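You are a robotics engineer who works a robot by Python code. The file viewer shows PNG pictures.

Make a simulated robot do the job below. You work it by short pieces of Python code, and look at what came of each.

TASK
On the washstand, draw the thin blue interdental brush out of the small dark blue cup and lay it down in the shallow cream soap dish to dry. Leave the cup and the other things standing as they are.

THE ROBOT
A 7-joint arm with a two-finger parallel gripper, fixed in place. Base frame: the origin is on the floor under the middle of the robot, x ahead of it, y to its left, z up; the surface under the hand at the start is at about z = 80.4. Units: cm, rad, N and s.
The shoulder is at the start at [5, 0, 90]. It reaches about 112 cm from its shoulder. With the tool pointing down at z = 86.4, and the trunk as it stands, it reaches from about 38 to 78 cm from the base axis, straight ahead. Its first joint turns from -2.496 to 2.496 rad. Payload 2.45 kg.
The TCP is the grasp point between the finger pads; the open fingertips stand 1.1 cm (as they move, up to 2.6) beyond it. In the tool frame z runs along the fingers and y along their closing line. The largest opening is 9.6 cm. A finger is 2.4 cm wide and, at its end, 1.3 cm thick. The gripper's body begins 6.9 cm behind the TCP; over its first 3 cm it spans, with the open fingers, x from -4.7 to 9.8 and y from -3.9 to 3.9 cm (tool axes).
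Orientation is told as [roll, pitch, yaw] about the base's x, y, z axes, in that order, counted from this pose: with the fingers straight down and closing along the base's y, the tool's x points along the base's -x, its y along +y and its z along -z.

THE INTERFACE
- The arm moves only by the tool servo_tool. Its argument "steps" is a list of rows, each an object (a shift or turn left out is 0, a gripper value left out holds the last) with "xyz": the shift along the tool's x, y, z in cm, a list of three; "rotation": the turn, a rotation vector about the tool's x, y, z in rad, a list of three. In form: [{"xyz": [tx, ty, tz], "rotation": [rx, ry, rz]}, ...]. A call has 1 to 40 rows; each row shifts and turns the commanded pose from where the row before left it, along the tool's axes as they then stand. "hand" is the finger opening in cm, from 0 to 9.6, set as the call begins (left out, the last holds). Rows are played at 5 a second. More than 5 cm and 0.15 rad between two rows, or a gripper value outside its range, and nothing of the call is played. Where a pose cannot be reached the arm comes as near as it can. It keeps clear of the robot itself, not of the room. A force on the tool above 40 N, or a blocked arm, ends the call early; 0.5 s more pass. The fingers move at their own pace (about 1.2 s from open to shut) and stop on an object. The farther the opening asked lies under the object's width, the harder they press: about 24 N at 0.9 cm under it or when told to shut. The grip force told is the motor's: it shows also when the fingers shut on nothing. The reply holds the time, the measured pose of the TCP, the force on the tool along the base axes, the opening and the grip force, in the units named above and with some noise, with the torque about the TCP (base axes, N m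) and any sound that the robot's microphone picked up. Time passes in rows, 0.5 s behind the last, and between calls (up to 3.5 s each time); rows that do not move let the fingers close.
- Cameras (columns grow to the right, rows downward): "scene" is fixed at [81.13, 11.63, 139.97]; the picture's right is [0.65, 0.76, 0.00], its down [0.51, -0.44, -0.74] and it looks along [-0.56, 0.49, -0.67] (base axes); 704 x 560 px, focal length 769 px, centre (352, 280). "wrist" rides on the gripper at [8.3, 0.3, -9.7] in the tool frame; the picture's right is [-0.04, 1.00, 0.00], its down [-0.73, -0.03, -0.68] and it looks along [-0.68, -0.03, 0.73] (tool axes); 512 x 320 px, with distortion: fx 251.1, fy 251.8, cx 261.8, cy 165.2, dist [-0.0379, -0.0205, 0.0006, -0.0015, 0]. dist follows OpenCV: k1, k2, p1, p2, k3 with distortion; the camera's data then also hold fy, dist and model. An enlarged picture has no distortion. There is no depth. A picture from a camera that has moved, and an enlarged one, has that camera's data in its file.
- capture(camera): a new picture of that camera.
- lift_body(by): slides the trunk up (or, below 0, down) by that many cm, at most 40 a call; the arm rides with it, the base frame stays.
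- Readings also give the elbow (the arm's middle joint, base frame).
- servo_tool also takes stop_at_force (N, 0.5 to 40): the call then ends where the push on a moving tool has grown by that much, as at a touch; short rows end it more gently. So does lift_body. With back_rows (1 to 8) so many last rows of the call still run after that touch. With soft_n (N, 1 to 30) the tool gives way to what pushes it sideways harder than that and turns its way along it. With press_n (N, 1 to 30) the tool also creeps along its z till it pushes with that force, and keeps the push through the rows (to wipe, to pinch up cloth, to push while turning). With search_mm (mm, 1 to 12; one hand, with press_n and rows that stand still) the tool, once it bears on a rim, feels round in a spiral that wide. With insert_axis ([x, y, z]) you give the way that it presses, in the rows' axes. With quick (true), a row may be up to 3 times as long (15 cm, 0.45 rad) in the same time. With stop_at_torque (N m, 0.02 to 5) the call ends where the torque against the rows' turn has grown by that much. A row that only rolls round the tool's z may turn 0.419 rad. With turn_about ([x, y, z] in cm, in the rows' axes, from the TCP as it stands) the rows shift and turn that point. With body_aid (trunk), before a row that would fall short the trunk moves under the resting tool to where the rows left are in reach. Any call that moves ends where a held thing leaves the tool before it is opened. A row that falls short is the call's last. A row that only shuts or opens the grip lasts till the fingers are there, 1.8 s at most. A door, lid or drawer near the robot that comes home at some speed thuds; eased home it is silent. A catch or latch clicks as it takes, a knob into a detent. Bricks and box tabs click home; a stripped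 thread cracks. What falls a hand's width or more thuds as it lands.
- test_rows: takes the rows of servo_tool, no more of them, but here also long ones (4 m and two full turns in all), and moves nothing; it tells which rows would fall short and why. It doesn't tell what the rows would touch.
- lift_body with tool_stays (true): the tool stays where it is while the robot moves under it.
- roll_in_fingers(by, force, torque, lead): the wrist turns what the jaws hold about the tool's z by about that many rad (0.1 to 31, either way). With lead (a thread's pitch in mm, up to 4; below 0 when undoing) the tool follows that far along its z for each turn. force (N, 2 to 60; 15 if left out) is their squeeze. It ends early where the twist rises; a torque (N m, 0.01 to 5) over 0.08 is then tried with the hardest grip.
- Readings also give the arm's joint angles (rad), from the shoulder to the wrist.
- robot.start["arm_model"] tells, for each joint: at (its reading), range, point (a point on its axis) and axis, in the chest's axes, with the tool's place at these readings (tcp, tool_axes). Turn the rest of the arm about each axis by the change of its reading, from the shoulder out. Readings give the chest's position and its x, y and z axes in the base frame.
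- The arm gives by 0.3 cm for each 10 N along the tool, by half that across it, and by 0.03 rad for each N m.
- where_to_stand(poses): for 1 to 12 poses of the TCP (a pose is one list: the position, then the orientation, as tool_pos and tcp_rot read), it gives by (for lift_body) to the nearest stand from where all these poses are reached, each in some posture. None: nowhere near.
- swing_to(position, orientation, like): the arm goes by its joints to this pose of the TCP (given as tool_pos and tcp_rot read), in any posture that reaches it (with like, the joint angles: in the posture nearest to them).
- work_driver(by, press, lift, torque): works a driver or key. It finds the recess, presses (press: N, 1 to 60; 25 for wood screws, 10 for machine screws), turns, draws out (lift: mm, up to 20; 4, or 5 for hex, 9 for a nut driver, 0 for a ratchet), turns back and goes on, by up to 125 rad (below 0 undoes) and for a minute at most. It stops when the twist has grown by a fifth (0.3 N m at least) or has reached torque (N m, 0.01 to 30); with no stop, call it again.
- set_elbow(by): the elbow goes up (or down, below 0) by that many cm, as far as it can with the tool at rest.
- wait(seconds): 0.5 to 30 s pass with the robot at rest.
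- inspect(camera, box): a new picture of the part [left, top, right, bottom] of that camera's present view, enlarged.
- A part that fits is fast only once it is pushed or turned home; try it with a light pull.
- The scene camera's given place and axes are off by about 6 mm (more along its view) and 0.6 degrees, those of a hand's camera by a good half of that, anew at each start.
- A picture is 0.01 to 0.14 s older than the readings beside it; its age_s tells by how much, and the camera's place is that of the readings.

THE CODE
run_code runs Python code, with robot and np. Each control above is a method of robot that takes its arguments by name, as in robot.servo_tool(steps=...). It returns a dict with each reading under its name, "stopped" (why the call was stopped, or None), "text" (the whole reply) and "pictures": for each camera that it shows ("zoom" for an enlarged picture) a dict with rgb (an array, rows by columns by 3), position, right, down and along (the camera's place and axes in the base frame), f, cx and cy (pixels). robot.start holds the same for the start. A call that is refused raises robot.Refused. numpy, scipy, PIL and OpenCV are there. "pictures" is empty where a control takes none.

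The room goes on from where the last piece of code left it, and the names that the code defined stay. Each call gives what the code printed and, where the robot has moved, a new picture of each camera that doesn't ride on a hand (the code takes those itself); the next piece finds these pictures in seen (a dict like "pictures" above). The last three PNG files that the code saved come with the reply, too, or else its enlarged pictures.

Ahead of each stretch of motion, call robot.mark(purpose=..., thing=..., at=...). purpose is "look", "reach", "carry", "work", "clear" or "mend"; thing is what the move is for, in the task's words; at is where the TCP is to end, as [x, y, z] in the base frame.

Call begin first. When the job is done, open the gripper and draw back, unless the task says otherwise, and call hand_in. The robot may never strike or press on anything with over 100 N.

Request:
begin()

```text
The code runs in /workdir/runs/start0.
clock: 0.0
tool_pos: [44.56, 35.64, 108.56]
tcp_rot: [-0.001, 0.0, 0.0]
ft_force: [-0.8, 0.5, -0.2]
moment: [-0.02, -0.03, 0.02]
gripper_width: 9.59
grip_force: 0.0
joint angles: [-0.787, 0.162, 0.038, 0.286, -0.068, 0.504, 0.756]
elbow: [28.17, 20.24, 140.32]
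trunk travel left (down, up): [-56.0, 8.0]
chest position: [0.02, 0.11, 98.56]
chest axes: [[1.0, 0.0002, 0.0], [-0.0002, 1.0, -0.0002], [0.0, 0.0002, 1.0]]
at 0 s; pictures: scene
```

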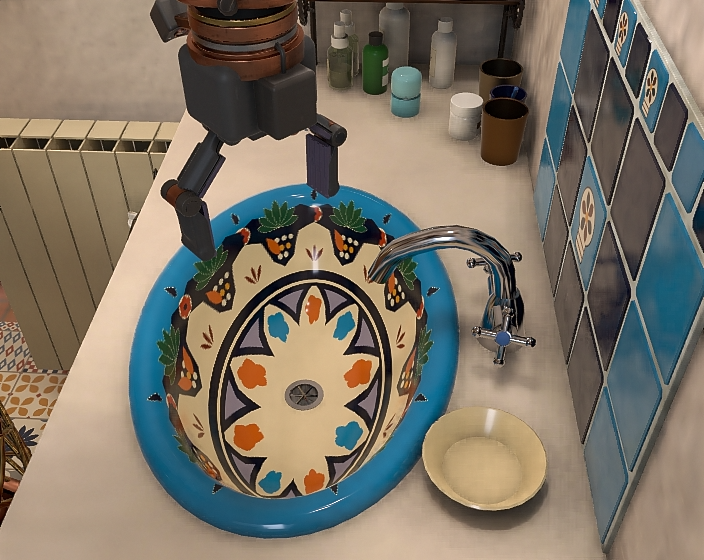

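```python
from PIL import Image
print(robot.start.keys())
print(robot.start['arm_model'])
for k,v in robot.start['pictures'].items():
    print(k,{a:b for a,b in v.items() if a!='rgb'})
r=robot.inspect(camera='scene',box=[440,40,560,170])
z1=r['pictures']['zoom']; print({a:b for a,b in z1.items() if a!='rgb'}, z1['rgb'].shape)
Image.fromarray(z1['rgb']).save('z1.png')
r=robot.capture(camera='wrist')
w0=r['pictures']['wrist']; print({a:b for a,b in w0.items() if a!='rgb'})
Image.fromarray(w0['rgb']).resize((1024,640)).save('w0.png')
```

```text
dict_keys(['stopped', 'text', 'clock', 'tool_pos', 'tcp_rot', 'ft_force', 'moment', 'gripper_width', 'grip_force', 'joint angles', 'elbow', 'trunk travel left (down, up)', 'chest position', 'chest axes', 'pictures', 'arm_model'])
{'at': [-0.78732, 0.16144, 0.03875, 0.28623, -0.06842, 0.5037, 0.75555], 'range': [[-2.46091, 2.46091], [-0.41888, 0.64577], [-0.62832, 0.62832], [-0.29671, 0.64577], [-2.86234, 2.86234], [-0.68068, 0.68068], [-3.00197, 3.00197]], 'point': [[5.0, -0.02, -8.49], [7.35, 2.34, 13.5], [12.12, 6.74, 25.83], [28.21, 20.25, 41.94], [33.28, 25.02, 41.52], [44.51, 35.59, 31.33], [44.51, 35.6, 25.33]], 'axis': [[0.0, 0.0002, -1.0], [-2.1252, 2.1174, 0.0005], [1.2492, 1.254, -0.9311], [-2.7234, 2.9168, 0.2746], [0.7268, 0.6842, -0.0594], [-2.0563, 2.1844, 0.001], [-0.0001, 0.0004, -1.0]], 'slides': [False, False, False, False, False, False, False], 'tcp': [44.51, 35.6, 10.17], 'tool_axes': [[-1.0, 0.0004, 0.0001], [0.0004, 1.0, 0.0004], [-0.0001, 0.0004, -1.0]]}
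scene {'position': array([ 81.13,  11.63, 139.97]), 'right': array([0.6528, 0.7575, 0.    ]), 'down': array([ 0.506 , -0.436 , -0.7442]), 'along': array([-0.5638,  0.4858, -0.6679]), 'f': 769.3, 'cx': 352.0, 'cy': 280.0, 'age_s': 0.036}
wrist {'position': array([ 36.11,  36.09, 118.37]), 'right': array([4.090e-02, 9.992e-01, 7.000e-04]), 'down': array([ 0.7333, -0.0306,  0.6791]), 'along': array([ 0.6786, -0.0272, -0.734 ]), 'f': 251.1, 'cx': 261.8, 'cy': 165.2, 'fy': 251.8, 'dist': array([-0.0379, -0.0205,  0.0006, -0.0015,  0.    ]), 'model': 'radial', 'age_s': 0.037}
{'position': array([ 81.13,  11.63, 139.97]), 'right': array([0.6528, 0.7575, 0.    ]), 'down': array([ 0.506 , -0.436 , -0.7442]), 'along': array([-0.5638,  0.4858, -0.6679]), 'f': 3313.9, 'cx': -285.5, 'cy': 1033.8, 'age_s': 0.036} (560, 704, 3)
{'position': array([ 36.11,  36.09, 118.37]), 'right': array([4.090e-02, 9.992e-01, 7.000e-04]), 'down': array([ 0.7333, -0.0306,  0.6791]), 'along': array([ 0.6786, -0.0272, -0.734 ]), 'f': 251.1, 'cx': 261.8, 'cy': 165.2, 'fy': 251.8, 'dist': array([-0.0379, -0.0205,  0.0006, -0.0015,  0.    ]), 'model': 'radial', 'age_s': 0.037}
at 0 s; pictures: z1.png, w0.png
```

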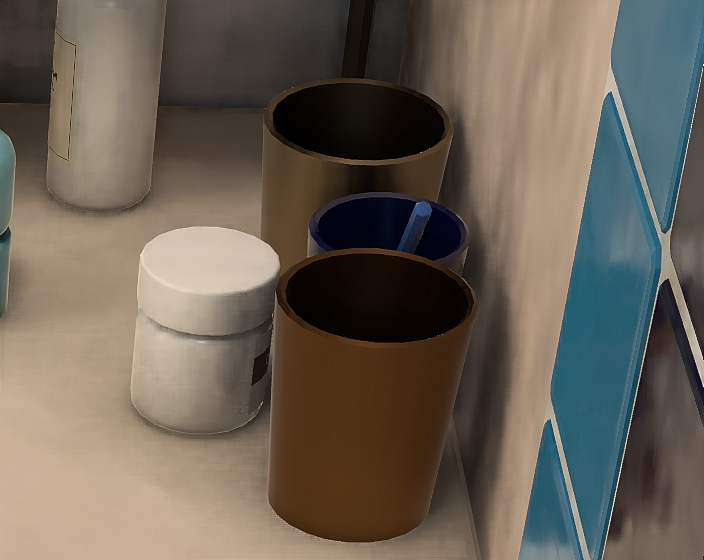

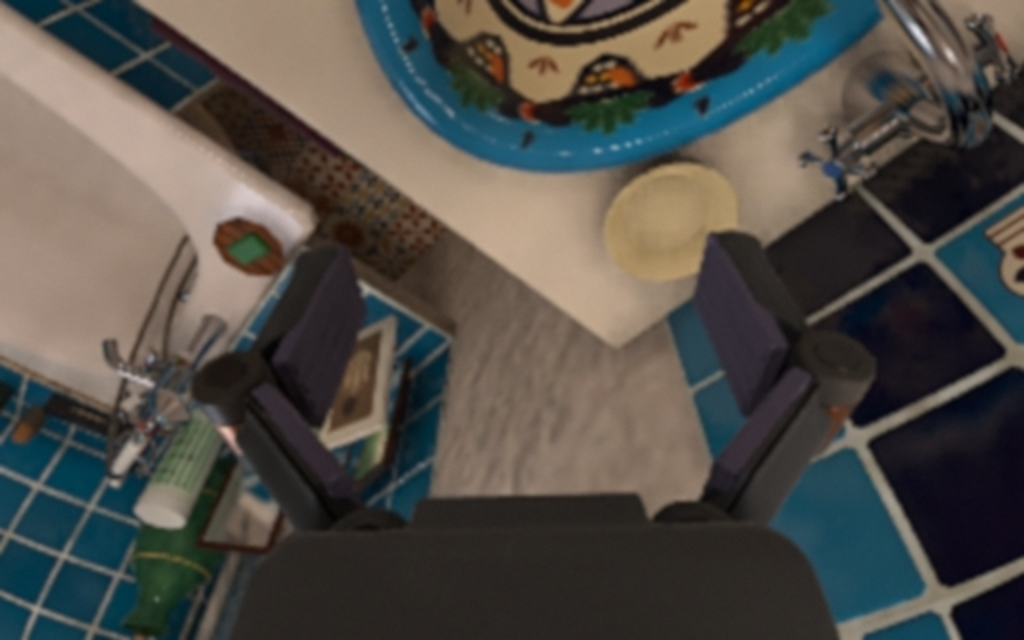

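```python
import cv2
from scipy.spatial.transform import Rotation as Rot
S=robot.start['pictures']['scene']
def ray(c,u,v):
    if 'dist' in c and c['dist'] is not None:
        K=np.array([[c['f'],0,c['cx']],[0,c.get('fy',c['f']),c['cy']],[0,0,1]])
        x,y=cv2.undistortPoints(np.array([[[u,v]]],float),K,np.array(c['dist']))[0,0]
    else:
        x=(u-c['cx'])/c['f']; y=(v-c['cy'])/c['f']
    d=np.array(c['along'])+x*np.array(c['right'])+y*np.array(c['down'])
    return np.array(c['position'],float), d/np.linalg.norm(d)
def bp(c,u,v,z):
    p,d=ray(c,u,v); return p+d*(z-p[2])/d[2]
def proj(c,P):
    P=np.atleast_2d(np.array(P,float))-c['position']
    x=P@c['right']/(P@c['along']); y=P@c['down']/(P@c['along'])
    if 'dist' in c and c['dist'] is not None:
        k1,k2,p1,p2,k3=c['dist']; r2=x*x+y*y; k=1+k1*r2+k2*r2**2+k3*r2**3
        x,y=x*k+2*p1*x*y+p2*(r2+2*x*x), y*k+p1*(r2+2*y*y)+2*p2*x*y
    return np.c_[c['cx']+c['f']*x, c['cy']+c.get('fy',c['f'])*y]
def tri(rs):
    A=np.zeros((3,3));b=np.zeros(3)
    for p,d in rs:
        M=np.eye(3)-np.outer(d,d);A+=M;b+=M@p
    X=np.linalg.solve(A,b)
    return X,[np.linalg.norm(np.cross(X-p,d)) for p,d in rs]
np.set_printoptions(precision=3,suppress=True)
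for n,(u,v) in dict(wall1=(527,165),wall2=(603,555),front1=(183,115),front2=(0,555),back=(500,65),back2=(330,62),dish=(484,470)).items():
    print(n,bp(S,u,v,80.4))
print('brown base',bp(z1,348,497,80.4),bp(z1,348,541,80.4),bp(z1,268,497,80.4),bp(z1,428,505,80.4))
for z in [86,88,89,90,91,92]:
    print(z,'brown',bp(z1,376,296,z),'blue',bp(z1,389,233,z),'brass',bp(z1,359,122,z),'tip',bp(z1,423,207,z),'jar',bp(z1,209,260,z))
print(tri([ray(S,484,458),ray(w0,336,111)]))
print(tri([ray(S,503,338),ray(w0,416,85)]))
r=robot.inspect(camera='scene',box=[480,70,540,118])
z2=r['pictures']['zoom']; Image.fromarray(z2['rgb']).save('z2.png')
r=robot.inspect(camera='scene',box=[400,390,570,530])
z3=r['pictures']['zoom']; Image.fromarray(z3['rgb']).save('z3.png')
r=robot.inspect(camera='scene',box=[290,0,620,240])
z4=r['pictures']['zoom']; Image.fromarray(z4['rgb']).save('z4.png')
```

```text
wall1 [28.592 89.033 80.4  ]
wall2 [70.291 48.44  80.4  ]
front1 [-14.473  60.022  80.4  ]
front2 [37.654 10.568 80.4  ]
back [  6.054 109.211  80.4  ]
back2 [-13.483  88.233  80.4  ]
dish [58.272 47.167 80.4  ]
brown base [24.431 87.947 80.4  ] [26.155 85.975 80.4  ] [22.716 85.957 80.4  ] [26.458 89.567 80.4  ]
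86 brown [22.439 90.517 86.   ] blue [19.957 94.049 86.   ] brass [14.001 99.388 86.   ] tip [19.521 96.3   86.   ] jar [17.285 88.156 86.   ]
88 brown [24.614 87.594 88.   ] blue [22.224 90.995 88.   ] brass [16.488 96.136 88.   ] tip [21.804 93.162 88.   ] jar [19.651 85.32  88.   ]
89 brown [25.701 86.132 89.   ] blue [23.357 89.468 89.   ] brass [17.732 94.51  89.   ] tip [22.946 91.593 89.   ] jar [20.834 83.902 89.   ]
90 brown [26.789 84.67  90.   ] blue [24.491 87.941 90.   ] brass [18.976 92.884 90.   ] tip [24.088 90.024 90.   ] jar [22.017 82.484 90.   ]
91 brown [27.876 83.209 91.   ] blue [25.624 86.413 91.   ] brass [20.22  91.258 91.   ] tip [25.229 88.456 91.   ] jar [23.2   81.066 91.   ]
92 brown [28.964 81.747 92.   ] blue [26.758 84.886 92.   ] brass [21.464 89.632 92.   ] tip [26.371 86.887 92.   ] jar [24.383 79.648 92.   ]
(array([58.021, 47.381, 81.934]), [np.float64(0.16013850532133353), np.float64(0.16013850532135618)])
(array([51.616, 56.487, 86.274]), [np.float64(0.18615473181189274), np.float64(0.1861547318118772)])
at 0 s; pictures: z2.png, z3.png, z4.png
```

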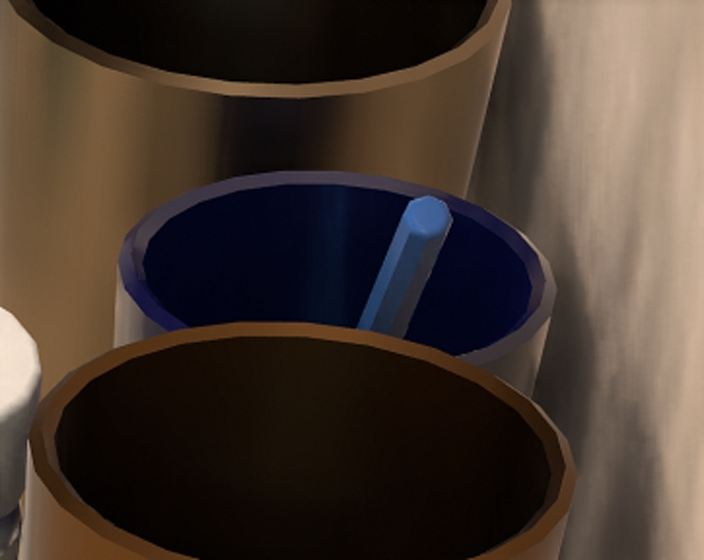

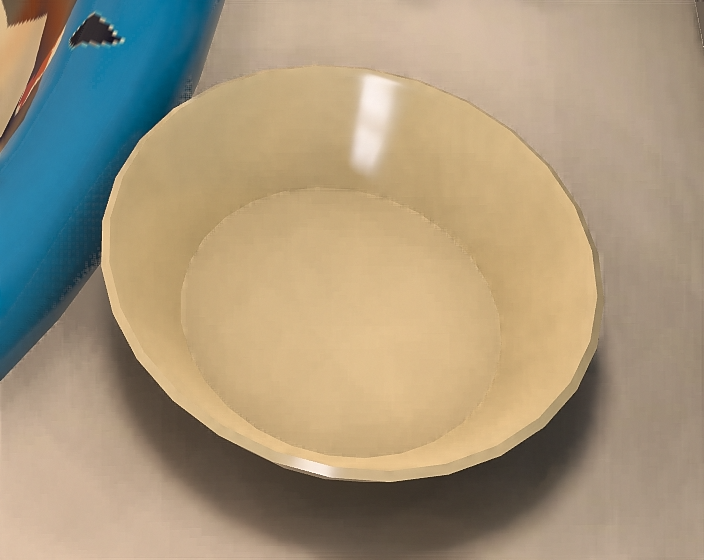

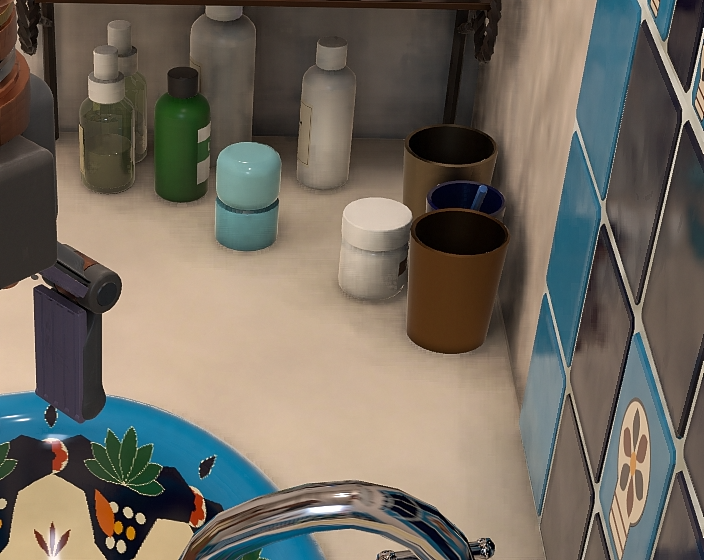

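```python
from scipy.optimize import least_squares
def fitcirc(c,pts,z):
    P=np.array([bp(c,u,v,z)[:2] for u,v in pts])
    f=lambda q: np.linalg.norm(P-q[:2],axis=1)-q[2]
    s=least_squares(f,[*P.mean(0),3]); return s.x, np.std(s.fun)
blue_pts=[(119,262),(130,228),(160,201),(205,182),(260,172),(320,170),(385,177),(450,194),(500,220),(540,252),(556,290),(548,322),(520,350),(130,298),(160,326)]
brown_pts=[(28,440),(45,400),(85,365),(140,340),(205,325),(280,321),(355,328),(430,346),(495,372),(545,408),(572,448),(576,485),(35,485),(60,525)]
U=np.array([-0.716,0.698,0]);N=np.array([0.698,0.716,0]);Z=np.array([0,0,1.])
for z in [85,85.5,86,86.5,87,87.5,88,88.5]:
    a,ea=fitcirc(z2,blue_pts,z);b,eb=fitcirc(z2,brown_pts,z)
    print(z,'blue',a,round(ea,3),round(a[:2]@U[:2],2),round(a[:2]@N[:2],2),'brown',b,round(eb,3),round(b[:2]@U[:2],2),round(b[:2]@N[:2],2))
print('brown base',fitcirc(z1,[(268,500),(278,518),(300,532),(330,540),(360,542),(390,537),(415,525),(427,510)],80.4))
for z in [87,88,89]: print('brass',z,fitcirc(z1,[(263,117),(280,94),(320,80),(360,78),(400,85),(440,104),(454,128),(440,150),(400,163),(360,165),(310,157),(275,138)],z))
dish_rim=[(102,240),(118,178),(180,105),(265,70),(315,65),(415,80),(510,135),(580,218),(604,305),(580,385),(500,455),(390,482),(280,463),(180,402),(120,320)]
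dish_bot=[(181,305),(200,243),(250,203),(320,187),(400,203),(470,255),(501,335),(480,405),(430,445),(300,448),(230,408),(195,360)]
for z in [82.5,83,83.5,84]: print('dish rim',z,fitcirc(z3,dish_rim,z))
for z in [80.4,80.7,81]: print('dish bot',z,fitcirc(z3,dish_bot,z))
print('plaster wall',[ (round(bp(z1,u,v,80.4)@U,2),round(bp(z1,u,v,80.4)@N,2)) for u,v in [(455,430),(478,558),(402,108)]])
def toolR(az,tilt,roll):
    # az: heading of the fingers, tilt from straight down, roll about tool z (0: camera under/robot side)
    R0=np.diag([-1.,1,-1])
    return (Rot.from_euler('z',az,degrees=True)*Rot.from_euler('y',-tilt,degrees=True)).as_matrix()@R0@Rot.from_euler('z',roll,degrees=True).as_matrix()
R0=np.diag([-1.,1,-1])
def rpy(R): return Rot.from_matrix(R@R0.T).as_euler('xyz')
def fromrpy(a): return Rot.from_euler('xyz',a).as_matrix()@R0
for az in [46,62,78,100]:
  for tilt in [15,30,45,60,75]:
    for roll in [180]:
        r=robot.where_to_stand(poses=[[22.5,92,88.5,*rpy(toolR(az,tilt,roll)).tolist()]])
        print(az,tilt,roll,r['text'][:200].replace('\n',' | '))
```

```text
85 blue [18.716 95.718  2.733] 0.019 53.41 81.6 brown [21.489 91.871  3.381] 0.07 48.74 80.78
85.5 blue [19.284 94.954  2.708] 0.019 52.47 81.45 brown [22.032 91.141  3.35 ] 0.069 47.84 80.63
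86 blue [19.851 94.189  2.684] 0.018 51.53 81.3 brown [22.574 90.411  3.319] 0.068 46.94 80.49
86.5 blue [20.419 93.424  2.659] 0.018 50.59 81.14 brown [23.117 89.681  3.289] 0.068 46.05 80.35
87 blue [20.987 92.659  2.634] 0.018 49.65 80.99 brown [23.659 88.951  3.258] 0.067 45.15 80.2
87.5 blue [21.554 91.894  2.609] 0.018 48.71 80.84 brown [24.202 88.221  3.227] 0.066 44.25 80.06
88 blue [22.122 91.129  2.584] 0.018 47.77 80.69 brown [24.744 87.492  3.196] 0.066 43.35 79.92
88.5 blue [22.69  90.364  2.559] 0.017 46.83 80.54 brown [25.287 86.762  3.166] 0.065 42.45 79.77
brown base (array([24.409, 87.84 ,  2.615]), np.float64(0.041173333203604646))
brass 87 (array([15.18 , 97.811,  3.267]), np.float64(0.03857820756641796))
brass 88 (array([16.425, 96.184,  3.205]), np.float64(0.03784990461066296))
brass 89 (array([17.67 , 94.557,  3.144]), np.float64(0.037121601654904246))
dish rim 82.5 (array([58.068, 47.111,  5.51 ]), np.float64(0.03887044875568224))
dish rim 83 (array([58.269, 46.802,  5.462]), np.float64(0.038532268411540345))
dish rim 83.5 (array([58.47 , 46.493,  5.414]), np.float64(0.03819408806739836))
dish rim 84 (array([58.67 , 46.185,  5.366]), np.float64(0.037855907723256914))
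dish bot 80.4 (array([58.117, 47.096,  3.619]), np.float64(0.012681732923568804))
dish bot 80.7 (array([58.232, 46.918,  3.601]), np.float64(0.012617866549942569))
dish bot 81 (array([58.348, 46.739,  3.583]), np.float64(0.012554000176311425))
plaster wall [(np.float64(48.28), np.float64(83.96)), (np.float64(40.56), np.float64(83.89)), (np.float64(71.98), np.float64(84.37))]
46 15 180 by: None
46 30 180 by: None
46 45 180 by: None
46 60 180 by: None
46 75 180 by: -10.0
62 15 180 by: None
62 30 180 by: None
62 45 180 by: None
62 60 180 by: 0.0
62 75 180 by: -10.0
78 15 180 by: None
78 30 180 by: None
78 45 180 by: None
78 60 180 by: 0.0
78 75 180 by: 0.0
100 15 180 by: None
100 30 180 by: None
100 45 180 by: None
100 60 180 by: 0.0
100 75 180 by: 0.0
at 0 s; pictures: scene
```

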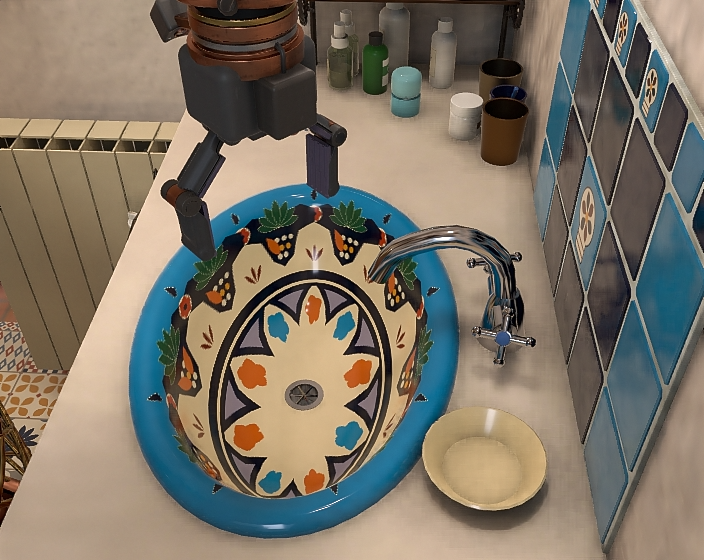

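```python
r=robot.inspect(camera='scene',box=[90,0,420,270])
z5=r['pictures']['zoom']; Image.fromarray(z5['rgb']).save('z5.png')
r=robot.inspect(camera='wrist',box=[60,0,460,320])
z6=r['pictures']['zoom']; Image.fromarray(z6['rgb']).save('z6.png'); print(z6['rgb'].shape)
AM=robot.start['arm_model']
q0=np.array(AM['at']);QR=np.array(AM['range']);PT=np.array(AM['point']);AX=np.array(AM['axis'])
chest=np.array(robot.start['chest position'])
def fk(q,ch=None,full=False):
    ch=chest if ch is None else ch
    R=np.eye(3);t=np.zeros(3);pts=[]
    for i in range(7):
        pts.append(R@PT[i]+t+ch)
        Ri=Rot.from_rotvec(AX[i]*(q[i]-q0[i])).as_matrix()
        t=t+R@(PT[i]-Ri@PT[i]);R=R@Ri
    p=R@np.array(AM['tcp'])+t+ch; Rt=R@np.array(AM['tool_axes']).T
    return (p,Rt,np.array(pts)) if full else (p,Rt)
print(fk(q0,full=True))
print(np.linalg.norm(AX,axis=1))
def un(P): return np.array([P@U,P@N,P[2]])
print('corner',un(bp(w0,308,173,80.4)),'front end',un(bp(w0,222,112,80.4)))
print('tile base',un(bp(S,603,555,80.4)),un(bp(S,569,365,80.4)),un(bp(S,533,180,80.4)),un(bp(w0,385,122,80.4)))
print('jar base',fitcirc(z1,[(131,392),(142,414),(165,428),(200,435),(235,429),(257,414)],80.4))
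for z in [85,85.5,86,86.5]: print('jar top',z,fitcirc(z1,[(139,260),(155,238),(185,227),(215,226),(250,233),(275,251),(279,266),(262,286),(215,296),(165,287)],z))
print(robot.test_rows(steps=[{'xyz':[0,0,1]}])['text'])
```

```text
(320, 512, 3)
(array([ 44.53,  35.71, 108.73]), array([[-1.,  0., -0.],
       [ 0.,  1.,  0.],
       [ 0.,  0., -1.]]), array([[  5.02,   0.09,  90.07],
       [  7.37,   2.45, 112.06],
       [ 12.14,   6.85, 124.39],
       [ 28.23,  20.36, 140.5 ],
       [ 33.3 ,  25.13, 140.08],
       [ 44.53,  35.7 , 129.89],
       [ 44.53,  35.71, 123.89]]))
[1. 3. 2. 4. 1. 3. 1.]
corner [-21.897  83.356  80.4  ] front end [-22.08   61.089  80.4  ]
tile base [-16.518  83.746  80.4  ] [ 4.539 84.043 80.4  ] [38.039 84.124 80.4  ] [-4.096 83.998 80.4  ]
jar base (array([17.002, 88.618,  2.193]), np.float64(0.03819411431731293))
jar top 85 (array([16.126, 89.571,  2.371]), np.float64(0.056135966622524035))
jar top 85.5 (array([16.717, 88.862,  2.349]), np.float64(0.055625361141147876))
jar top 86 (array([17.308, 88.153,  2.328]), np.float64(0.055114755659771635))
jar top 86.5 (array([17.899, 87.444,  2.306]), np.float64(0.0546041501783915))
every row is in reach
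at 0 s; pictures: scene, z5.png, z6.png
```

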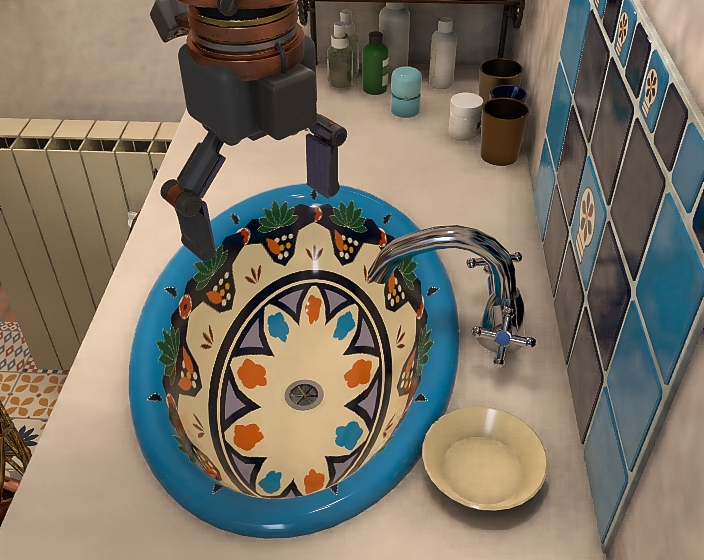

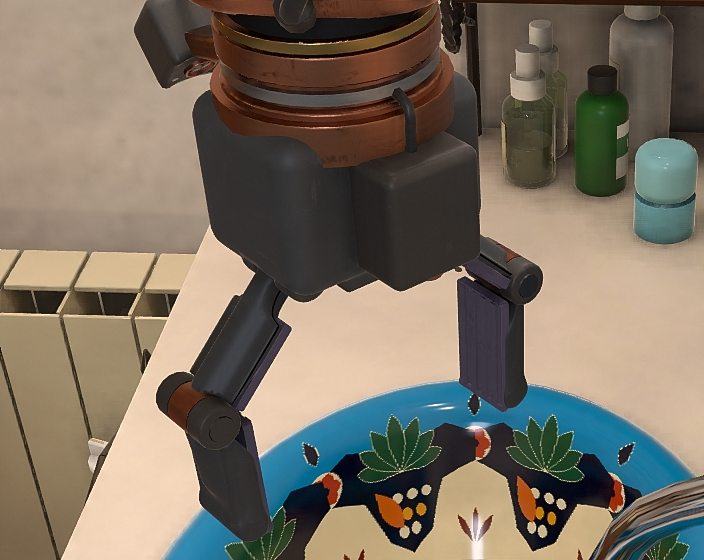

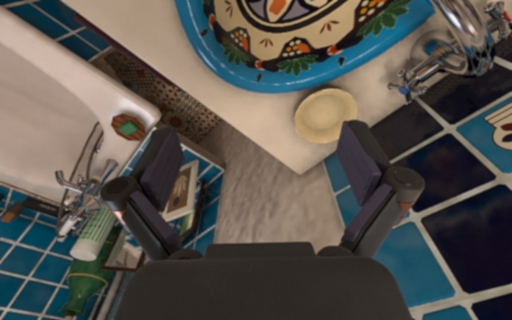

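```python
C=np.array([20.9,92.8,86.9])
p,d1=ray(z2,428,217);_,d2=ray(z2,383,333)
nrm=np.cross(d1,d2);nrm/=np.linalg.norm(nrm)
# where the brush plane cuts rim level and floor level
for z,rr in [(86.9,2.1),(80.9,1.8)]:
    a=np.radians(np.arange(0,360,1));P=np.c_[C[0]+rr*np.cos(a),C[1]+rr*np.sin(a),np.full(360,z)]
    e=(P-p)@nrm
    print(z,e.min(),e.max(),[(i,P[i]) for i in range(360) if e[i]*e[i-1]<0])
for az in [46,62,78,100]:
  out=[]
  for tilt in [40,45,50,55,60,70]:
        R=toolR(az,tilt,0);P=np.array([22.8,91.6,88.5])-2*R[:,2]
        r=robot.where_to_stand(poses=[[*P.tolist(),*rpy(R).tolist()]])
        out.append((tilt,r['by']))
  print(az,out)
for az in [70,90,110,136,-44,0]:
  out=[]
  for tilt in [20,30,40,50]:
        R=toolR(az,tilt,180);P=np.array([58.3,46.8,82])-2*R[:,2]-3*np.array([np.cos(np.radians(az)),np.sin(np.radians(az)),0])
        r=robot.where_to_stand(poses=[[*P.tolist(),*rpy(R).tolist()]])
        out.append((tilt,r['by']))
  print('dish',az,out)
print('faucet handle far',un(tri([ray(S,497,260),ray(w0,497,24)])[0]))
for u,v in [(380,275),(440,228),(490,240),(512,285),(510,318)]:
    p,d=ray(S,u,v); t=(9.5-p@U)/(d@U); print(un(p+t*d),p+t*d)
```

```text
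86.9 -1.2966938992113697 2.8227110530683976 [(99, array([20.571, 94.874, 86.9  ])), (322, array([22.555, 91.507, 86.9  ]))]
80.9 -2.172134106894237 1.3587844236312763 [(134, array([19.65 , 94.095, 80.9  ])), (287, array([21.426, 91.079, 80.9  ]))]
46 [(40, None), (45, None), (50, None), (55, None), (60, 0.0), (70, 0.0)]
62 [(40, None), (45, None), (50, 0.0), (55, 0.0), (60, 0.0), (70, 0.0)]
78 [(40, None), (45, 0.0), (50, 0.0), (55, 0.0), (60, 0.0), (70, 0.0)]
100 [(40, None), (45, None), (50, 0.0), (55, 0.0), (60, 0.0), (70, 0.0)]
dish 70 [(20, 0.0), (30, 0.0), (40, 0.0), (50, 0.0)]
dish 90 [(20, 0.0), (30, 0.0), (40, 0.0), (50, 0.0)]
dish 110 [(20, 0.0), (30, 0.0), (40, 0.0), (50, 0.0)]
dish 136 [(20, 0.0), (30, 0.0), (40, None), (50, None)]
dish -44 [(20, 0.0), (30, 0.0), (40, 0.0), (50, 0.0)]
dish 0 [(20, 0.0), (30, 0.0), (40, 0.0), (50, 0.0)]
faucet handle far [14.323 76.784 86.045]
[ 9.5   64.191 87.346] [38.008 52.599 87.346]
[ 9.5   69.871 93.761] [41.974 56.667 93.761]
[ 9.5   74.852 92.509] [45.451 60.233 92.509]
[ 9.5   77.792 86.71 ] [47.504 62.339 86.71 ]
[ 9.5   78.234 81.962] [47.812 62.656 81.962]
at 0 s; pictures: scene
```

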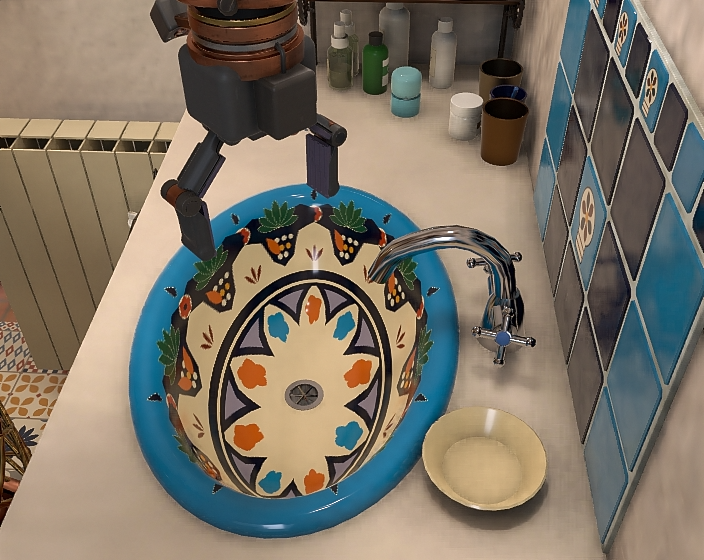

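```python
from scipy.spatial.transform import Slerp
last=robot.start
def pose(r=None):
    r=last if r is None else r
    return np.array(r['tool_pos'],float), fromrpy(r['tcp_rot'])
def rows_from(poses,start=None):
    p,R=pose() if start is None else start
    rows=[]
    for p2,R2 in poses:
        rows.append({'xyz':(R.T@(p2-p)).tolist(),'rotation':Rot.from_matrix(R.T@R2).as_rotvec().tolist()})
        p,R=p2,R2
    return rows
def ease(n,a=0.25):
    t=(np.arange(n)+0.5)/n; v=np.minimum(1,np.minimum(t,1-t)/a); return np.cumsum(v)/v.sum()
def line(p1,R1,n,start=None,ctrl=None):
    p,R=pose() if start is None else start
    sl=Slerp([0,1],Rot.from_matrix([R,R1]))
    c=(p+p1)/2 if ctrl is None else ctrl
    return [((1-s)**2*p+2*s*(1-s)*c+s*s*p1,sl(min(s,1)).as_matrix()) for s in ease(n)]
def chk(rows): return max(np.linalg.norm(r['xyz']) for r in rows),max(np.linalg.norm(r['rotation']) for r in rows)
Rp=toolR(72,55,0); G=np.array([23.2,91.0,88.8]); Pp=G-13*Rp[:,2]
rows=rows_from(line(Pp,Rp,18))
print(Pp,chk(rows)); t=robot.test_rows(steps=rows)['text']; print(t)
if t.startswith('every row'):
    robot.mark(purpose='reach',thing='thin blue interdental brush',at=Pp.tolist())
    last=robot.servo_tool(steps=rows,hand=3.0); print(last['text'])
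    w1=robot.capture(camera='wrist')['pictures']['wrist']
    Image.fromarray(w1['rgb']).resize((1024,640),Image.BICUBIC).save('w1.png')
    c=proj(w1,[22,92,87.5])[0]; print(c)
    w1z=robot.inspect(camera='wrist',box=[int(c[0]-64),max(0,int(c[1]-40)),int(c[0]+64),max(0,int(c[1]-40))+80])['pictures']['zoom']
    Image.fromarray(w1z['rgb']).resize((1024,640),Image.BICUBIC).save('w1z.png')
```

```text
[19.909 80.872 96.256] (np.float64(3.907042827477045), np.float64(0.11369970262171276))
every row is in reach
clock: 4.2
tool_pos: [19.89, 80.93, 96.43]
tcp_rot: [-0.005, -0.963, 1.262]
ft_force: [0.6, -0.8, -1.2]
moment: [-0.01, 0.0, 0.01]
gripper_width: 3.04
grip_force: 0.0
joint angles: [-0.925, 0.3, -0.422, 0.255, -0.061, 0.059, 0.67]
elbow: [9.31, 41.47, 121.66]
joints allow a turn about the tool's z of: [2.269, -4.538]
trunk travel left (down, up): [-56.0, 8.0]
chest position: [0.02, 0.13, 98.56]
chest axes: [[1.0, 0.0, 0.0], [0.0, 1.0, -0.0004], [0.0, 0.0004, 1.0]]
[275.652  42.855]
at 4 s; pictures: scene, w1.png, w1z.png
```

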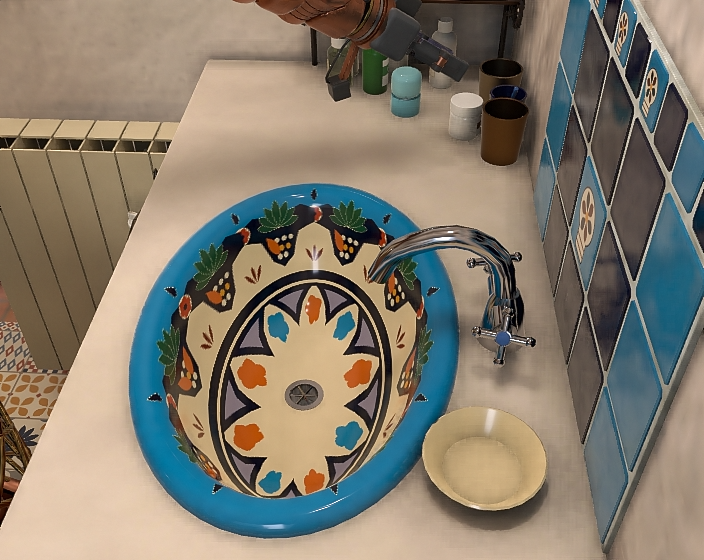

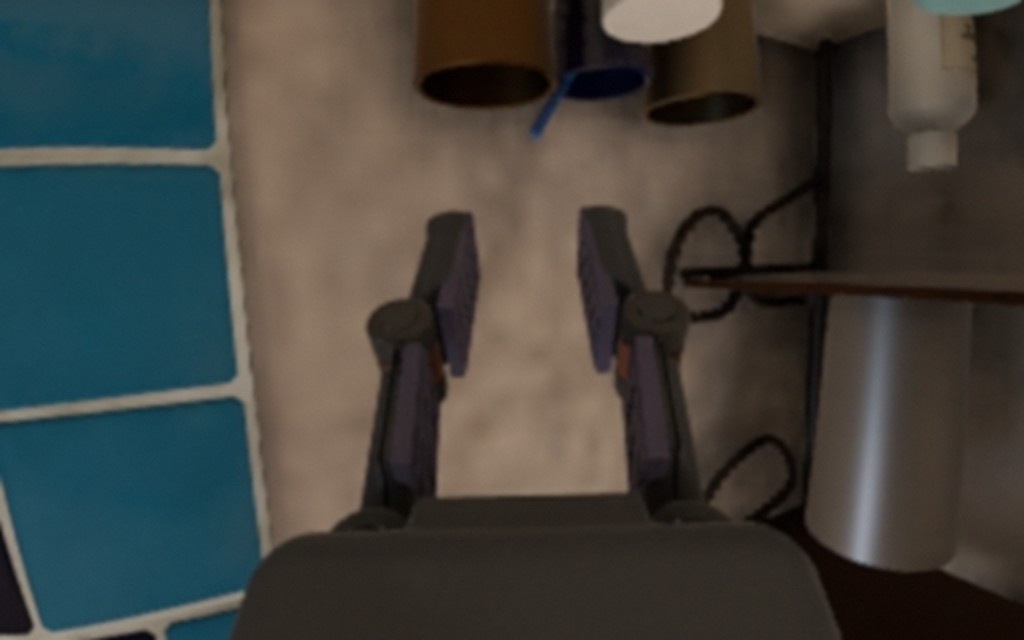

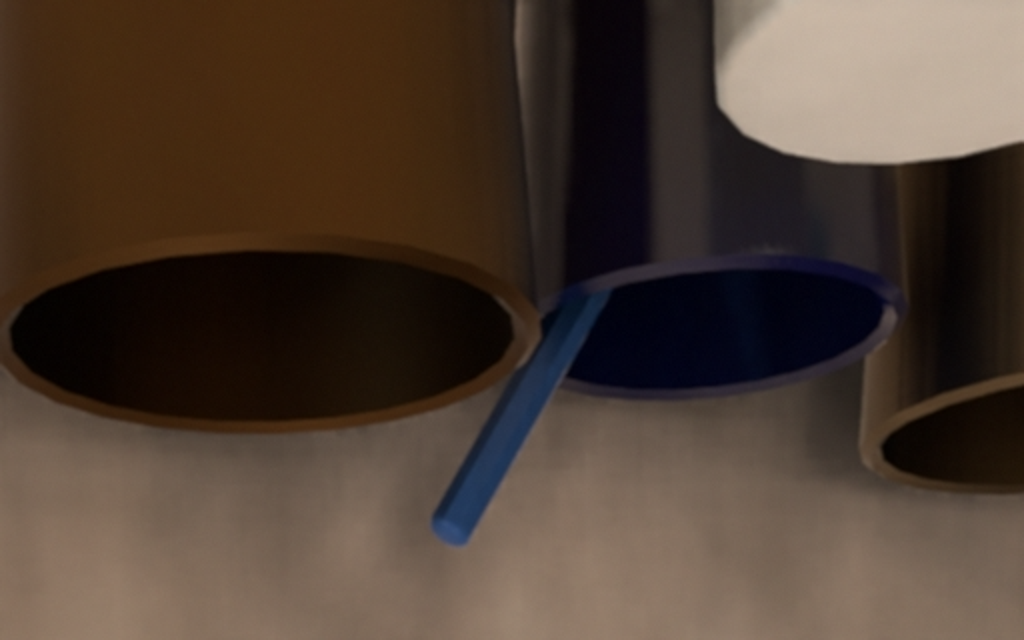

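```python
print({a:b for a,b in w1z.items() if a!='rgb'})
h=lambda u,v:(u/2,v/2)
T,e=tri([ray(z2,428,217),ray(w1z,*h(451,528))]);print('top',T,e,un(T))
pw,e1=ray(w1z,*h(451,528));_,e2=ray(w1z,*h(583,303))
nw=np.cross(e1,e2);nw/=np.linalg.norm(nw)
b=np.cross(nrm,nw);b/=np.linalg.norm(b);b*=np.sign(b[2]);print('dir',b,un(b),np.degrees(np.arccos(b[2])),np.degrees(np.arctan2(b[1],b[0])))
for z in [86.9,80.9]: print(T-b*(T[2]-z)/b[2],(T[2]-z)/b[2])
bl=[h(*x) for x in [(600,277),(680,258),(770,253),(850,265),(895,286),(905,305),(890,340),(830,368),(740,392),(650,399),(580,392)]]
br=[h(*x) for x in [(0,302),(60,268),(160,240),(280,233),(400,245),(490,278),(541,325),(510,375),(420,413),(300,432),(180,428),(70,405),(5,368)]]
for z in [86.3,86.6,86.9,87.2,87.5,87.8,88.1]:
    print(z,'blue',fitcirc(w1z,bl,z)[0],fitcirc(z2,blue_pts,z)[0],'brown',fitcirc(w1z,br,z)[0],fitcirc(z2,brown_pts,z)[0])
s1=robot.inspect(camera='scene',box=[310,0,480,130])['pictures']['zoom']
im=s1['rgb'].copy()
p_,R_=pose()
def draw(im,c,pts,col=(0,255,0),s=1):
    for u,v in proj(c,pts): cv2.circle(im,(int(round(u*s)),int(round(v*s))),2,col,-1)
fp=np.array([[x,y,z] for x in(-1.2,1.2) for y in(-1.52,1.52) for z in (2.6,0,-1.3)])
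draw(im,s1,p_+fp@R_.T); draw(im,s1,[w1['position']],(255,0,0))
Image.fromarray(im).save('s1.png')
w1f=robot.inspect(camera='wrist',box=[160,85,370,215])['pictures']['zoom']
im=cv2.resize(w1f['rgb'],(1024,640),interpolation=cv2.INTER_CUBIC); im=np.clip(im*1.6,0,255).astype(np.uint8)
draw(im,w1f,p_+fp@R_.T,s=2);Image.fromarray(im).save('w1f.png')
```

```text
{'position': array([15.5 , 69.02, 95.33]), 'right': array([-0.943,  0.332,  0.031]), 'down': array([-0.017, -0.14 ,  0.99 ]), 'along': array([0.333, 0.933, 0.137]), 'f': 954.2, 'cx': 202.9, 'cy': 636.9, 'age_s': 0.024}
top [22.886 91.656 89.302] [np.float64(0.3790870844216912), np.float64(0.37908708442167915)] [47.59  81.6   89.302]
dir [ 0.411 -0.379  0.829] [-0.559  0.015  0.829] 33.96936061683285 -42.69918566851979
[21.696 92.754 86.9  ] 2.896402457968389
[18.726 95.495 80.9  ] 10.131101635489058
86.3 blue [20.637 96.516  2.759] [20.192 93.73   2.669] brown [26.229 94.518  3.801] [22.9   89.973  3.301]
86.6 blue [20.466 95.603  2.668] [20.533 93.271  2.654] brown [25.872 93.671  3.674] [23.225 89.535  3.282]
86.9 blue [20.296 94.689  2.576] [20.873 92.812  2.639] brown [25.516 92.824  3.548] [23.551 89.097  3.264]
87.2 blue [20.125 93.776  2.484] [21.214 92.353  2.624] brown [25.159 91.977  3.422] [23.876 88.659  3.245]
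87.5 blue [19.954 92.862  2.393] [21.554 91.894  2.609] brown [24.803 91.129  3.296] [24.202 88.221  3.227]
87.8 blue [19.784 91.949  2.301] [21.895 91.435  2.594] brown [24.446 90.282  3.169] [24.527 87.784  3.209]
88.1 blue [19.613 91.035  2.209] [22.236 90.976  2.579] brown [24.09  89.435  3.043] [24.853 87.346  3.19 ]
at 4 s; pictures: s1.png, w1f.png
```

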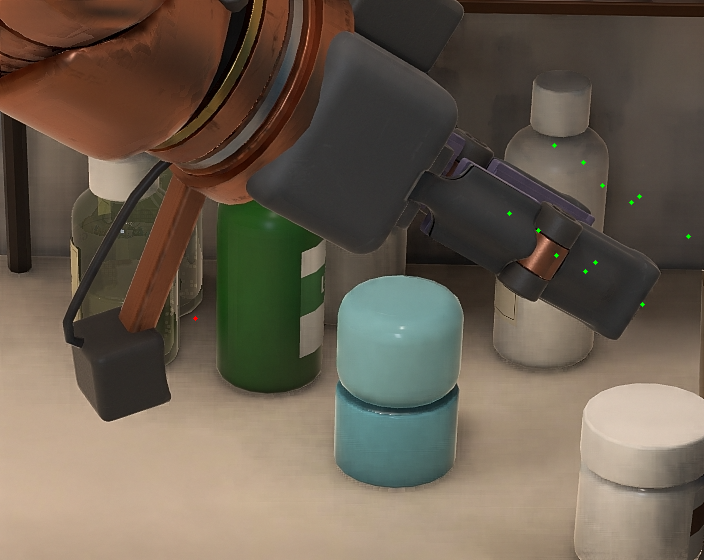

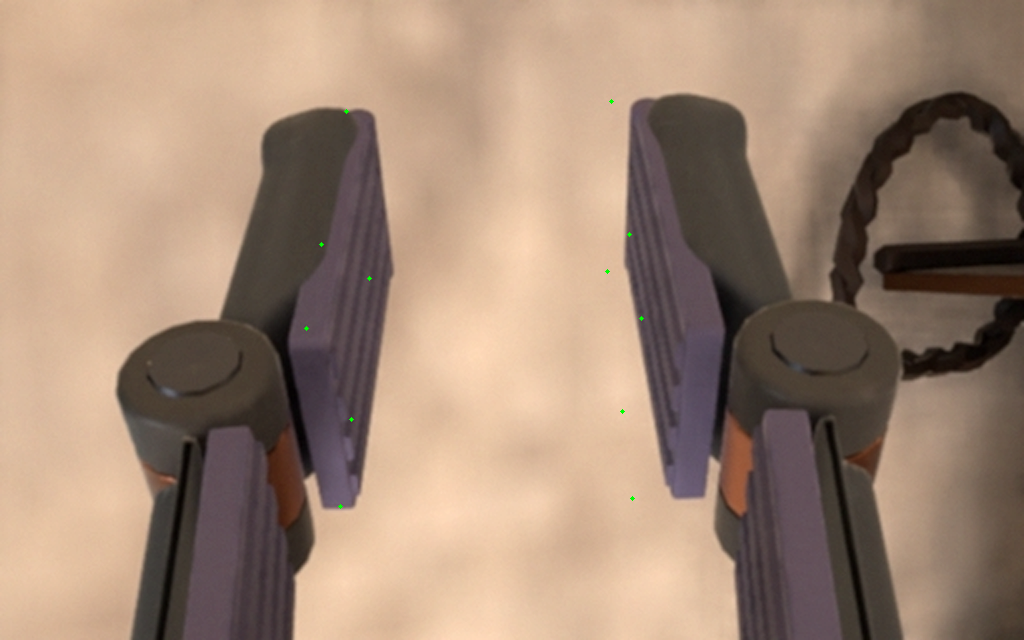

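```python
s2=robot.inspect(camera='scene',box=[405,22,475,88])['pictures']['zoom']
im=np.clip(s2['rgb']*1.7,0,255).astype(np.uint8)
Image.fromarray(im).save('s2.png')
print('view dir in tool',R_.T@(p_-S['position'])/np.linalg.norm(p_-S['position']))
for x in (-1.1,1.1):
  for y in (-2.8,-1.52,1.52,2.8):
    print(x,y,proj(s2,p_+R_@np.array([x,y,2.55])))
w1b=robot.inspect(camera='wrist',box=[235,25,325,81])['pictures']['zoom']
im=cv2.resize(w1b['rgb'],(1024,640),interpolation=cv2.INTER_CUBIC); im=np.clip(im*1.8,0,255).astype(np.uint8)
Image.fromarray(im).save('w1b.png')
rs=[robot.capture(camera='wrist') for _ in range(6)]
print(rs[0].keys())
for r in rs: print(r.get('tool_pos'),r.get('tcp_rot'),r['pictures']['wrist']['position'],r['pictures']['wrist']['along'])
```

```text
view dir in tool [0.085 0.78  0.62 ]
-1.1 -2.8 [[695.133 337.514]]
-1.1 -1.52 [[651.997 301.618]]
-1.1 1.52 [[552.609 218.913]]
-1.1 2.8 [[512.   185.12]]
1.1 -2.8 [[608.218 465.656]]
1.1 -1.52 [[566.23  428.918]]
1.1 1.52 [[469.462 344.251]]
1.1 2.8 [[429.914 309.649]]
dict_keys(['stopped', 'text', 'taken', 'pictures'])
None None [15.5  69.02 95.33] [0.333 0.933 0.137]
None None [15.5  69.02 95.33] [0.333 0.933 0.137]
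None None [15.5  69.02 95.33] [0.333 0.933 0.137]
None None [15.5  69.02 95.33] [0.333 0.933 0.137]
None None [15.5  69.02 95.33] [0.333 0.933 0.137]
None None [15.5  69.02 95.33] [0.333 0.933 0.137]
at 4 s; pictures: s2.png, w1b.png
```

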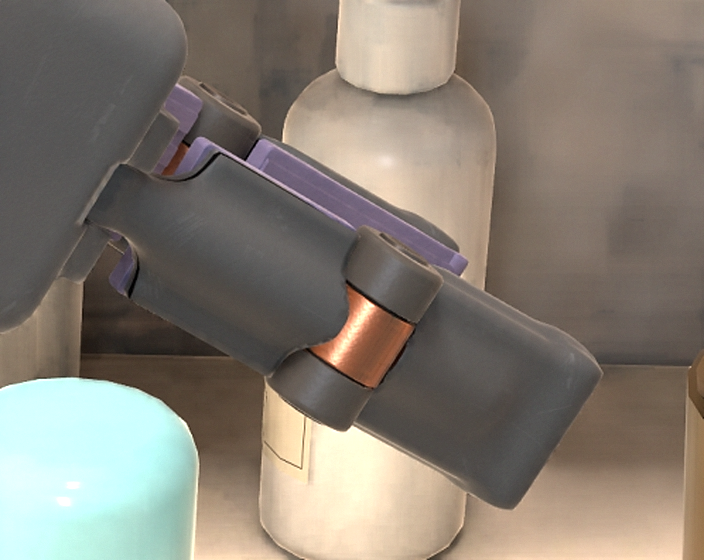

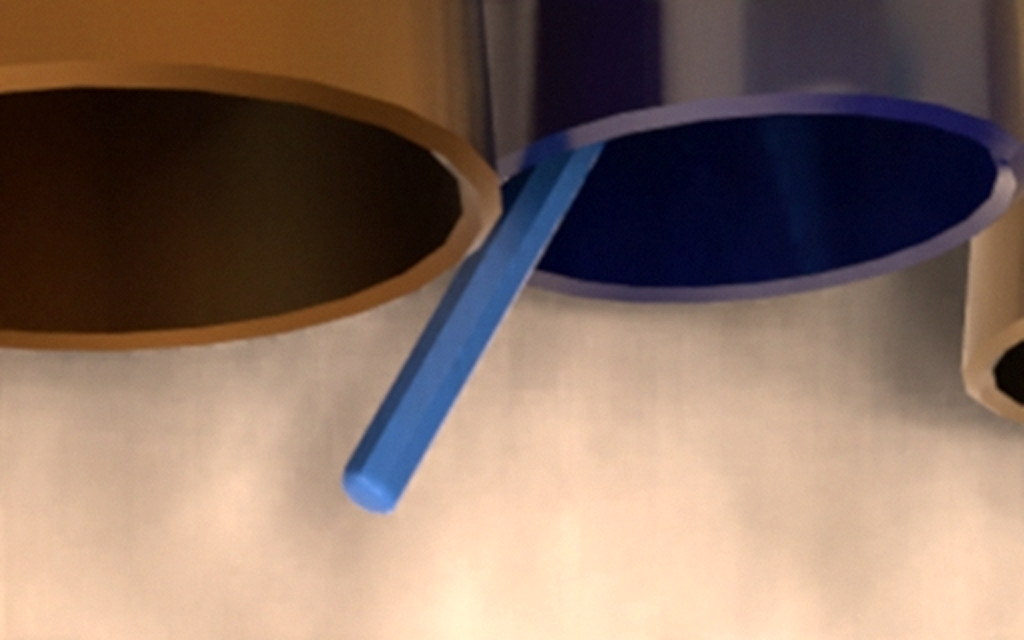

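```python
P0=pose(robot.start);P1=pose(last)
def corrS(c,x):
    Rc=Rot.from_rotvec(x[3:6]).as_matrix();d=dict(c)
    d['position']=c['position']+x[:3]
    for k in('right','down','along'): d[k]=Rc@c[k]
    return d
def corrW(c,x,P):
    return corrS(c,np.r_[P[1]@x[:3],P[1]@x[3:6]])
def circ_res(c,pts,cx,cy,z,r):
    a=np.radians(np.arange(0,360,2));Q=proj(c,np.c_[cx+r*np.cos(a),cy+r*np.sin(a),np.full(len(a),z)])
    out=[]
    for q in np.array(pts,float):
        i=np.argmin(((Q-q)**2).sum(1));t=Q[(i+1)%len(Q)]-Q[i-1];t/=np.linalg.norm(t)
        out.append((q-Q[i])@np.array([t[1],-t[0]]))
    return np.array(out)
def line_res(c,pts,T,b):
    A,B=proj(c,[T,T-2*b]);t=(B-A)/np.linalg.norm(B-A)
    return (np.array(pts,float)-A)@np.array([t[1],-t[0]])
init=dict(s=np.zeros(6),w=np.zeros(6),pad=np.array([1.1,2.55,-1.3]),kn=np.array([1.3,2.5,-1.3]),kn0=np.array([1.1]),
 T=T.copy(),b=b[:2]/b[2],blue=np.array([20.9,92.8,86.9,2.6]),brown=np.array([24.5,88,87.8,3.2,2.6]),zc=np.array([80.4]),dish=np.array([58.2,46.8,83,5.45,80.7,3.6]),fh=np.array([51.6,56.5,86.3]),
 brass=np.array([16.2,96.5,87.8,3.2]),jar=np.array([17,88.6,85.7,2.34,2.2]))
keys=list(init);sizes=[len(init[k]) for k in keys]
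def unpack(x): return dict(zip(keys,np.split(x,np.cumsum(sizes)[:-1])))
extra=[]
def res(x,verbose=False):
    v=unpack(x);o={}
    cs=lambda c:corrS(c,v['s']);cw=lambda c,P:corrW(c,v['w'],P)
    W=lambda P,pts:P[0]+np.array(pts)@P[1].T
    o['pri']=np.r_[v['s'][:3]/0.6,v['s'][3:]/0.008,v['w'][:3]/0.3,v['w'][3:]/0.005,(v['zc']-80.4)/0.15,(v['pad'][1]-2.55)/0.07,(v['kn0']-1.1)/0.07]
    w,zt,zb=v['pad'];kx,ky,kz=v['kn'];g=1.52;dz=v['kn0'][0]-zt;dg=4.795-g
    o['w1f']=(proj(cw(w1f,P1),W(P1,[[w,-g,zt],[-w,-g,zt],[-w,-g,zb],[w,-g,zb],[w,g,zt],[-w,g,zt],[-w,g,zb],[w,g,zb],[kx,-ky,kz],[kx,ky,kz]]))*2-np.array([(374,110),(393,272),(356,507),(331,342),(631,100),(625,266),(672,498),(685,332),(195,362),(819,341)])).ravel()/4
    o['s2']=(proj(cs(s2),W(P1,[[-w,g,zt],[-w,g,zb],[-kx,-ky,kz],[-kx,ky,kz]]))-np.array([(470,263),(272,147),(398,249),(224,101)])).ravel()/8
    o['z5']=(proj(cs(z5),W(P0,[[w,g+dg,zb+dz],[w,g+dg,zt+dz],[-w,g+dg,zt+dz],[-w,g+dg,zb+dz],[-kx,-ky-dg,kz+dz],[-kx,ky+dg,kz+dz]]))-np.array([(458,280),(461,384),(502,411),(503,302),(214,421),(526,284)])).ravel()/4
    o['top']=np.r_[(proj(cs(z2),v['T'])[0]-(428,217))/4,(proj(cw(w1b,P1),v['T'])[0]*2-(371,487))/4]
    bb=np.r_[v['b'],1];bb/=np.linalg.norm(bb)
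    o['ln']=np.r_[line_res(cs(z2),[(383,333)],v['T'],bb)/3,line_res(cw(w1b,P1),[h(568,160),h(470,323)],v['T'],bb)/1.5]
    o['blue']=np.r_[circ_res(cs(z2),blue_pts,*v['blue'])/6,circ_res(cw(w1z,P1),bl,*v['blue'])/2]
    o['brown']=np.r_[circ_res(cs(z2),brown_pts,*v['brown'][:4])/8,circ_res(cs(z1),[(300,327),(340,340),(390,343),(440,333),(470,314)],*v['brown'][:4])/3,circ_res(cw(w1z,P1),br,*v['brown'][:4])/2,
        circ_res(cs(z1),[(268,500),(278,518),(300,532),(330,540),(360,542),(390,537),(415,525),(427,510)],*v['brown'][:2],v['zc'][0],v['brown'][4])/3]
    o['brass']=np.r_[circ_res(cs(z1),[(263,117),(280,94),(320,80),(360,78),(400,85),(440,104),(454,128),(440,150),(400,163),(360,165),(310,157),(275,138)],*v['brass'])/3,circ_res(cw(w1z,P1),[h(1020,373),h(940,392),h(880,420),h(860,455),h(890,480),h(950,490),h(1020,493)],*v['brass'])/2]
    o['jar']=np.r_[circ_res(cs(z1),[(139,260),(155,238),(185,227),(215,226),(250,233),(275,251),(279,266),(262,286),(215,296),(165,287)],*v['jar'][:4])/4,circ_res(cs(z1),[(131,392),(142,414),(165,428),(200,435),(235,429),(257,414)],*v['jar'][:2],v['zc'][0],v['jar'][4])/5,circ_res(cw(w1z,P1),[h(718,95),h(745,133),h(800,155),h(880,163),h(960,158),h(1020,143)],*v['jar'][:4])/3]
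    o['dish']=np.r_[circ_res(cs(z3),dish_rim,*v['dish'][:4])/3,circ_res(cs(z3),dish_bot,*v['dish'][:2],*v['dish'][4:])/3,circ_res(cw(w0,P0),[h(604,230),h(620,190),h(655,167),h(690,163),h(725,177),h(739,210),h(665,281),h(625,270)],*v['dish'][:4])/1.2,(v['dish'][4]-v['zc'][0]-0.35)/0.15]
    o['fh']=np.r_[(proj(cs(S),v['fh'])[0]-(503,338))/1.5,(proj(cw(w0,P0),v['fh'])[0]-(416,85))/1.2]
    for i,f in enumerate(extra): o['x%d'%i]=f(v,cs,cw,W,bb)
    if verbose:
        for k in o: print(k,round(float(np.sqrt(np.mean(o[k]**2))),2),end='; ')
        print()
    return np.concatenate(list(o.values()))
sol=least_squares(res,np.concatenate([init[k] for k in keys]),x_scale='jac')
res(sol.x,True);V=unpack(sol.x);SD=unpack(np.sqrt(np.diag(np.linalg.inv(sol.jac.T@sol.jac))))
for k in keys: print(k,V[k],SD[k])
bb=np.r_[V['b'],1];bb/=np.linalg.norm(bb);print(bb,un(bb),un(V['T']),(V['T'][2]-80.9)/bb[2],V['T']-bb*(V['T'][2]-80.9)/bb[2])
print('wall',[un(bp(corrS(z1,V['s']),u,v,V['zc'][0])) for u,v in [(455,430),(478,558),(402,108)]],un(bp(corrS(S,V['s']),603,555,V['zc'][0])),un(bp(corrS(S,V['s']),569,365,V['zc'][0])))
```

```text
pri 1.04; w1f 1.29; s2 0.46; z5 0.8; top 0.04; ln 0.01; blue 0.34; brown 0.76; brass 0.39; jar 0.35; dish 0.53; fh 0.1; 
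s [-0.214 -0.196 -0.433  0.006  0.011 -0.019] [0.258 0.151 0.244 0.002 0.003 0.002]
w [ 0.015 -0.394 -0.331 -0.009  0.004 -0.002] [0.064 0.046 0.104 0.003 0.003 0.003]
pad [ 1.145  2.522 -1.678] [0.02  0.064 0.08 ]
kn [ 1.256  2.744 -2.037] [0.064 0.038 0.096]
kn0 [1.067] [0.066]
T [23.38  93.273 89.244] [0.056 0.132 0.072]
b [ 0.505 -0.483] [0.017 0.031]
blue [20.526 95.6   86.571  2.69 ] [0.063 0.155 0.085 0.024]
brown [24.473 89.823 87.911  3.129  2.659] [0.051 0.115 0.065 0.022 0.068]
zc [80.416] [0.094]
dish [58.054 47.462 82.833  5.502 80.734  3.61 ] [0.127 0.123 0.16  0.033 0.165 0.028]
fh [51.696 56.908 86.369] [0.141 0.223 0.271]
brass [15.522 99.861 87.297  3.333] [0.082 0.189 0.095 0.044]
jar [17.023 90.653 85.898  2.382  2.145] [0.073 0.162 0.095 0.06  0.105]
[ 0.414 -0.396  0.82 ] [-0.573  0.006  0.82 ] [48.364 83.103 89.244] 10.179491756874345 [19.163 97.3   80.9  ]
wall [array([49.643, 85.535, 80.416]), array([41.703, 85.286, 80.416]), array([74.161, 86.498, 80.416])] [-16.246  83.837  80.416] [ 4.978 84.611 80.416]
at 4 s; pictures: none, as the robot has not moved
```

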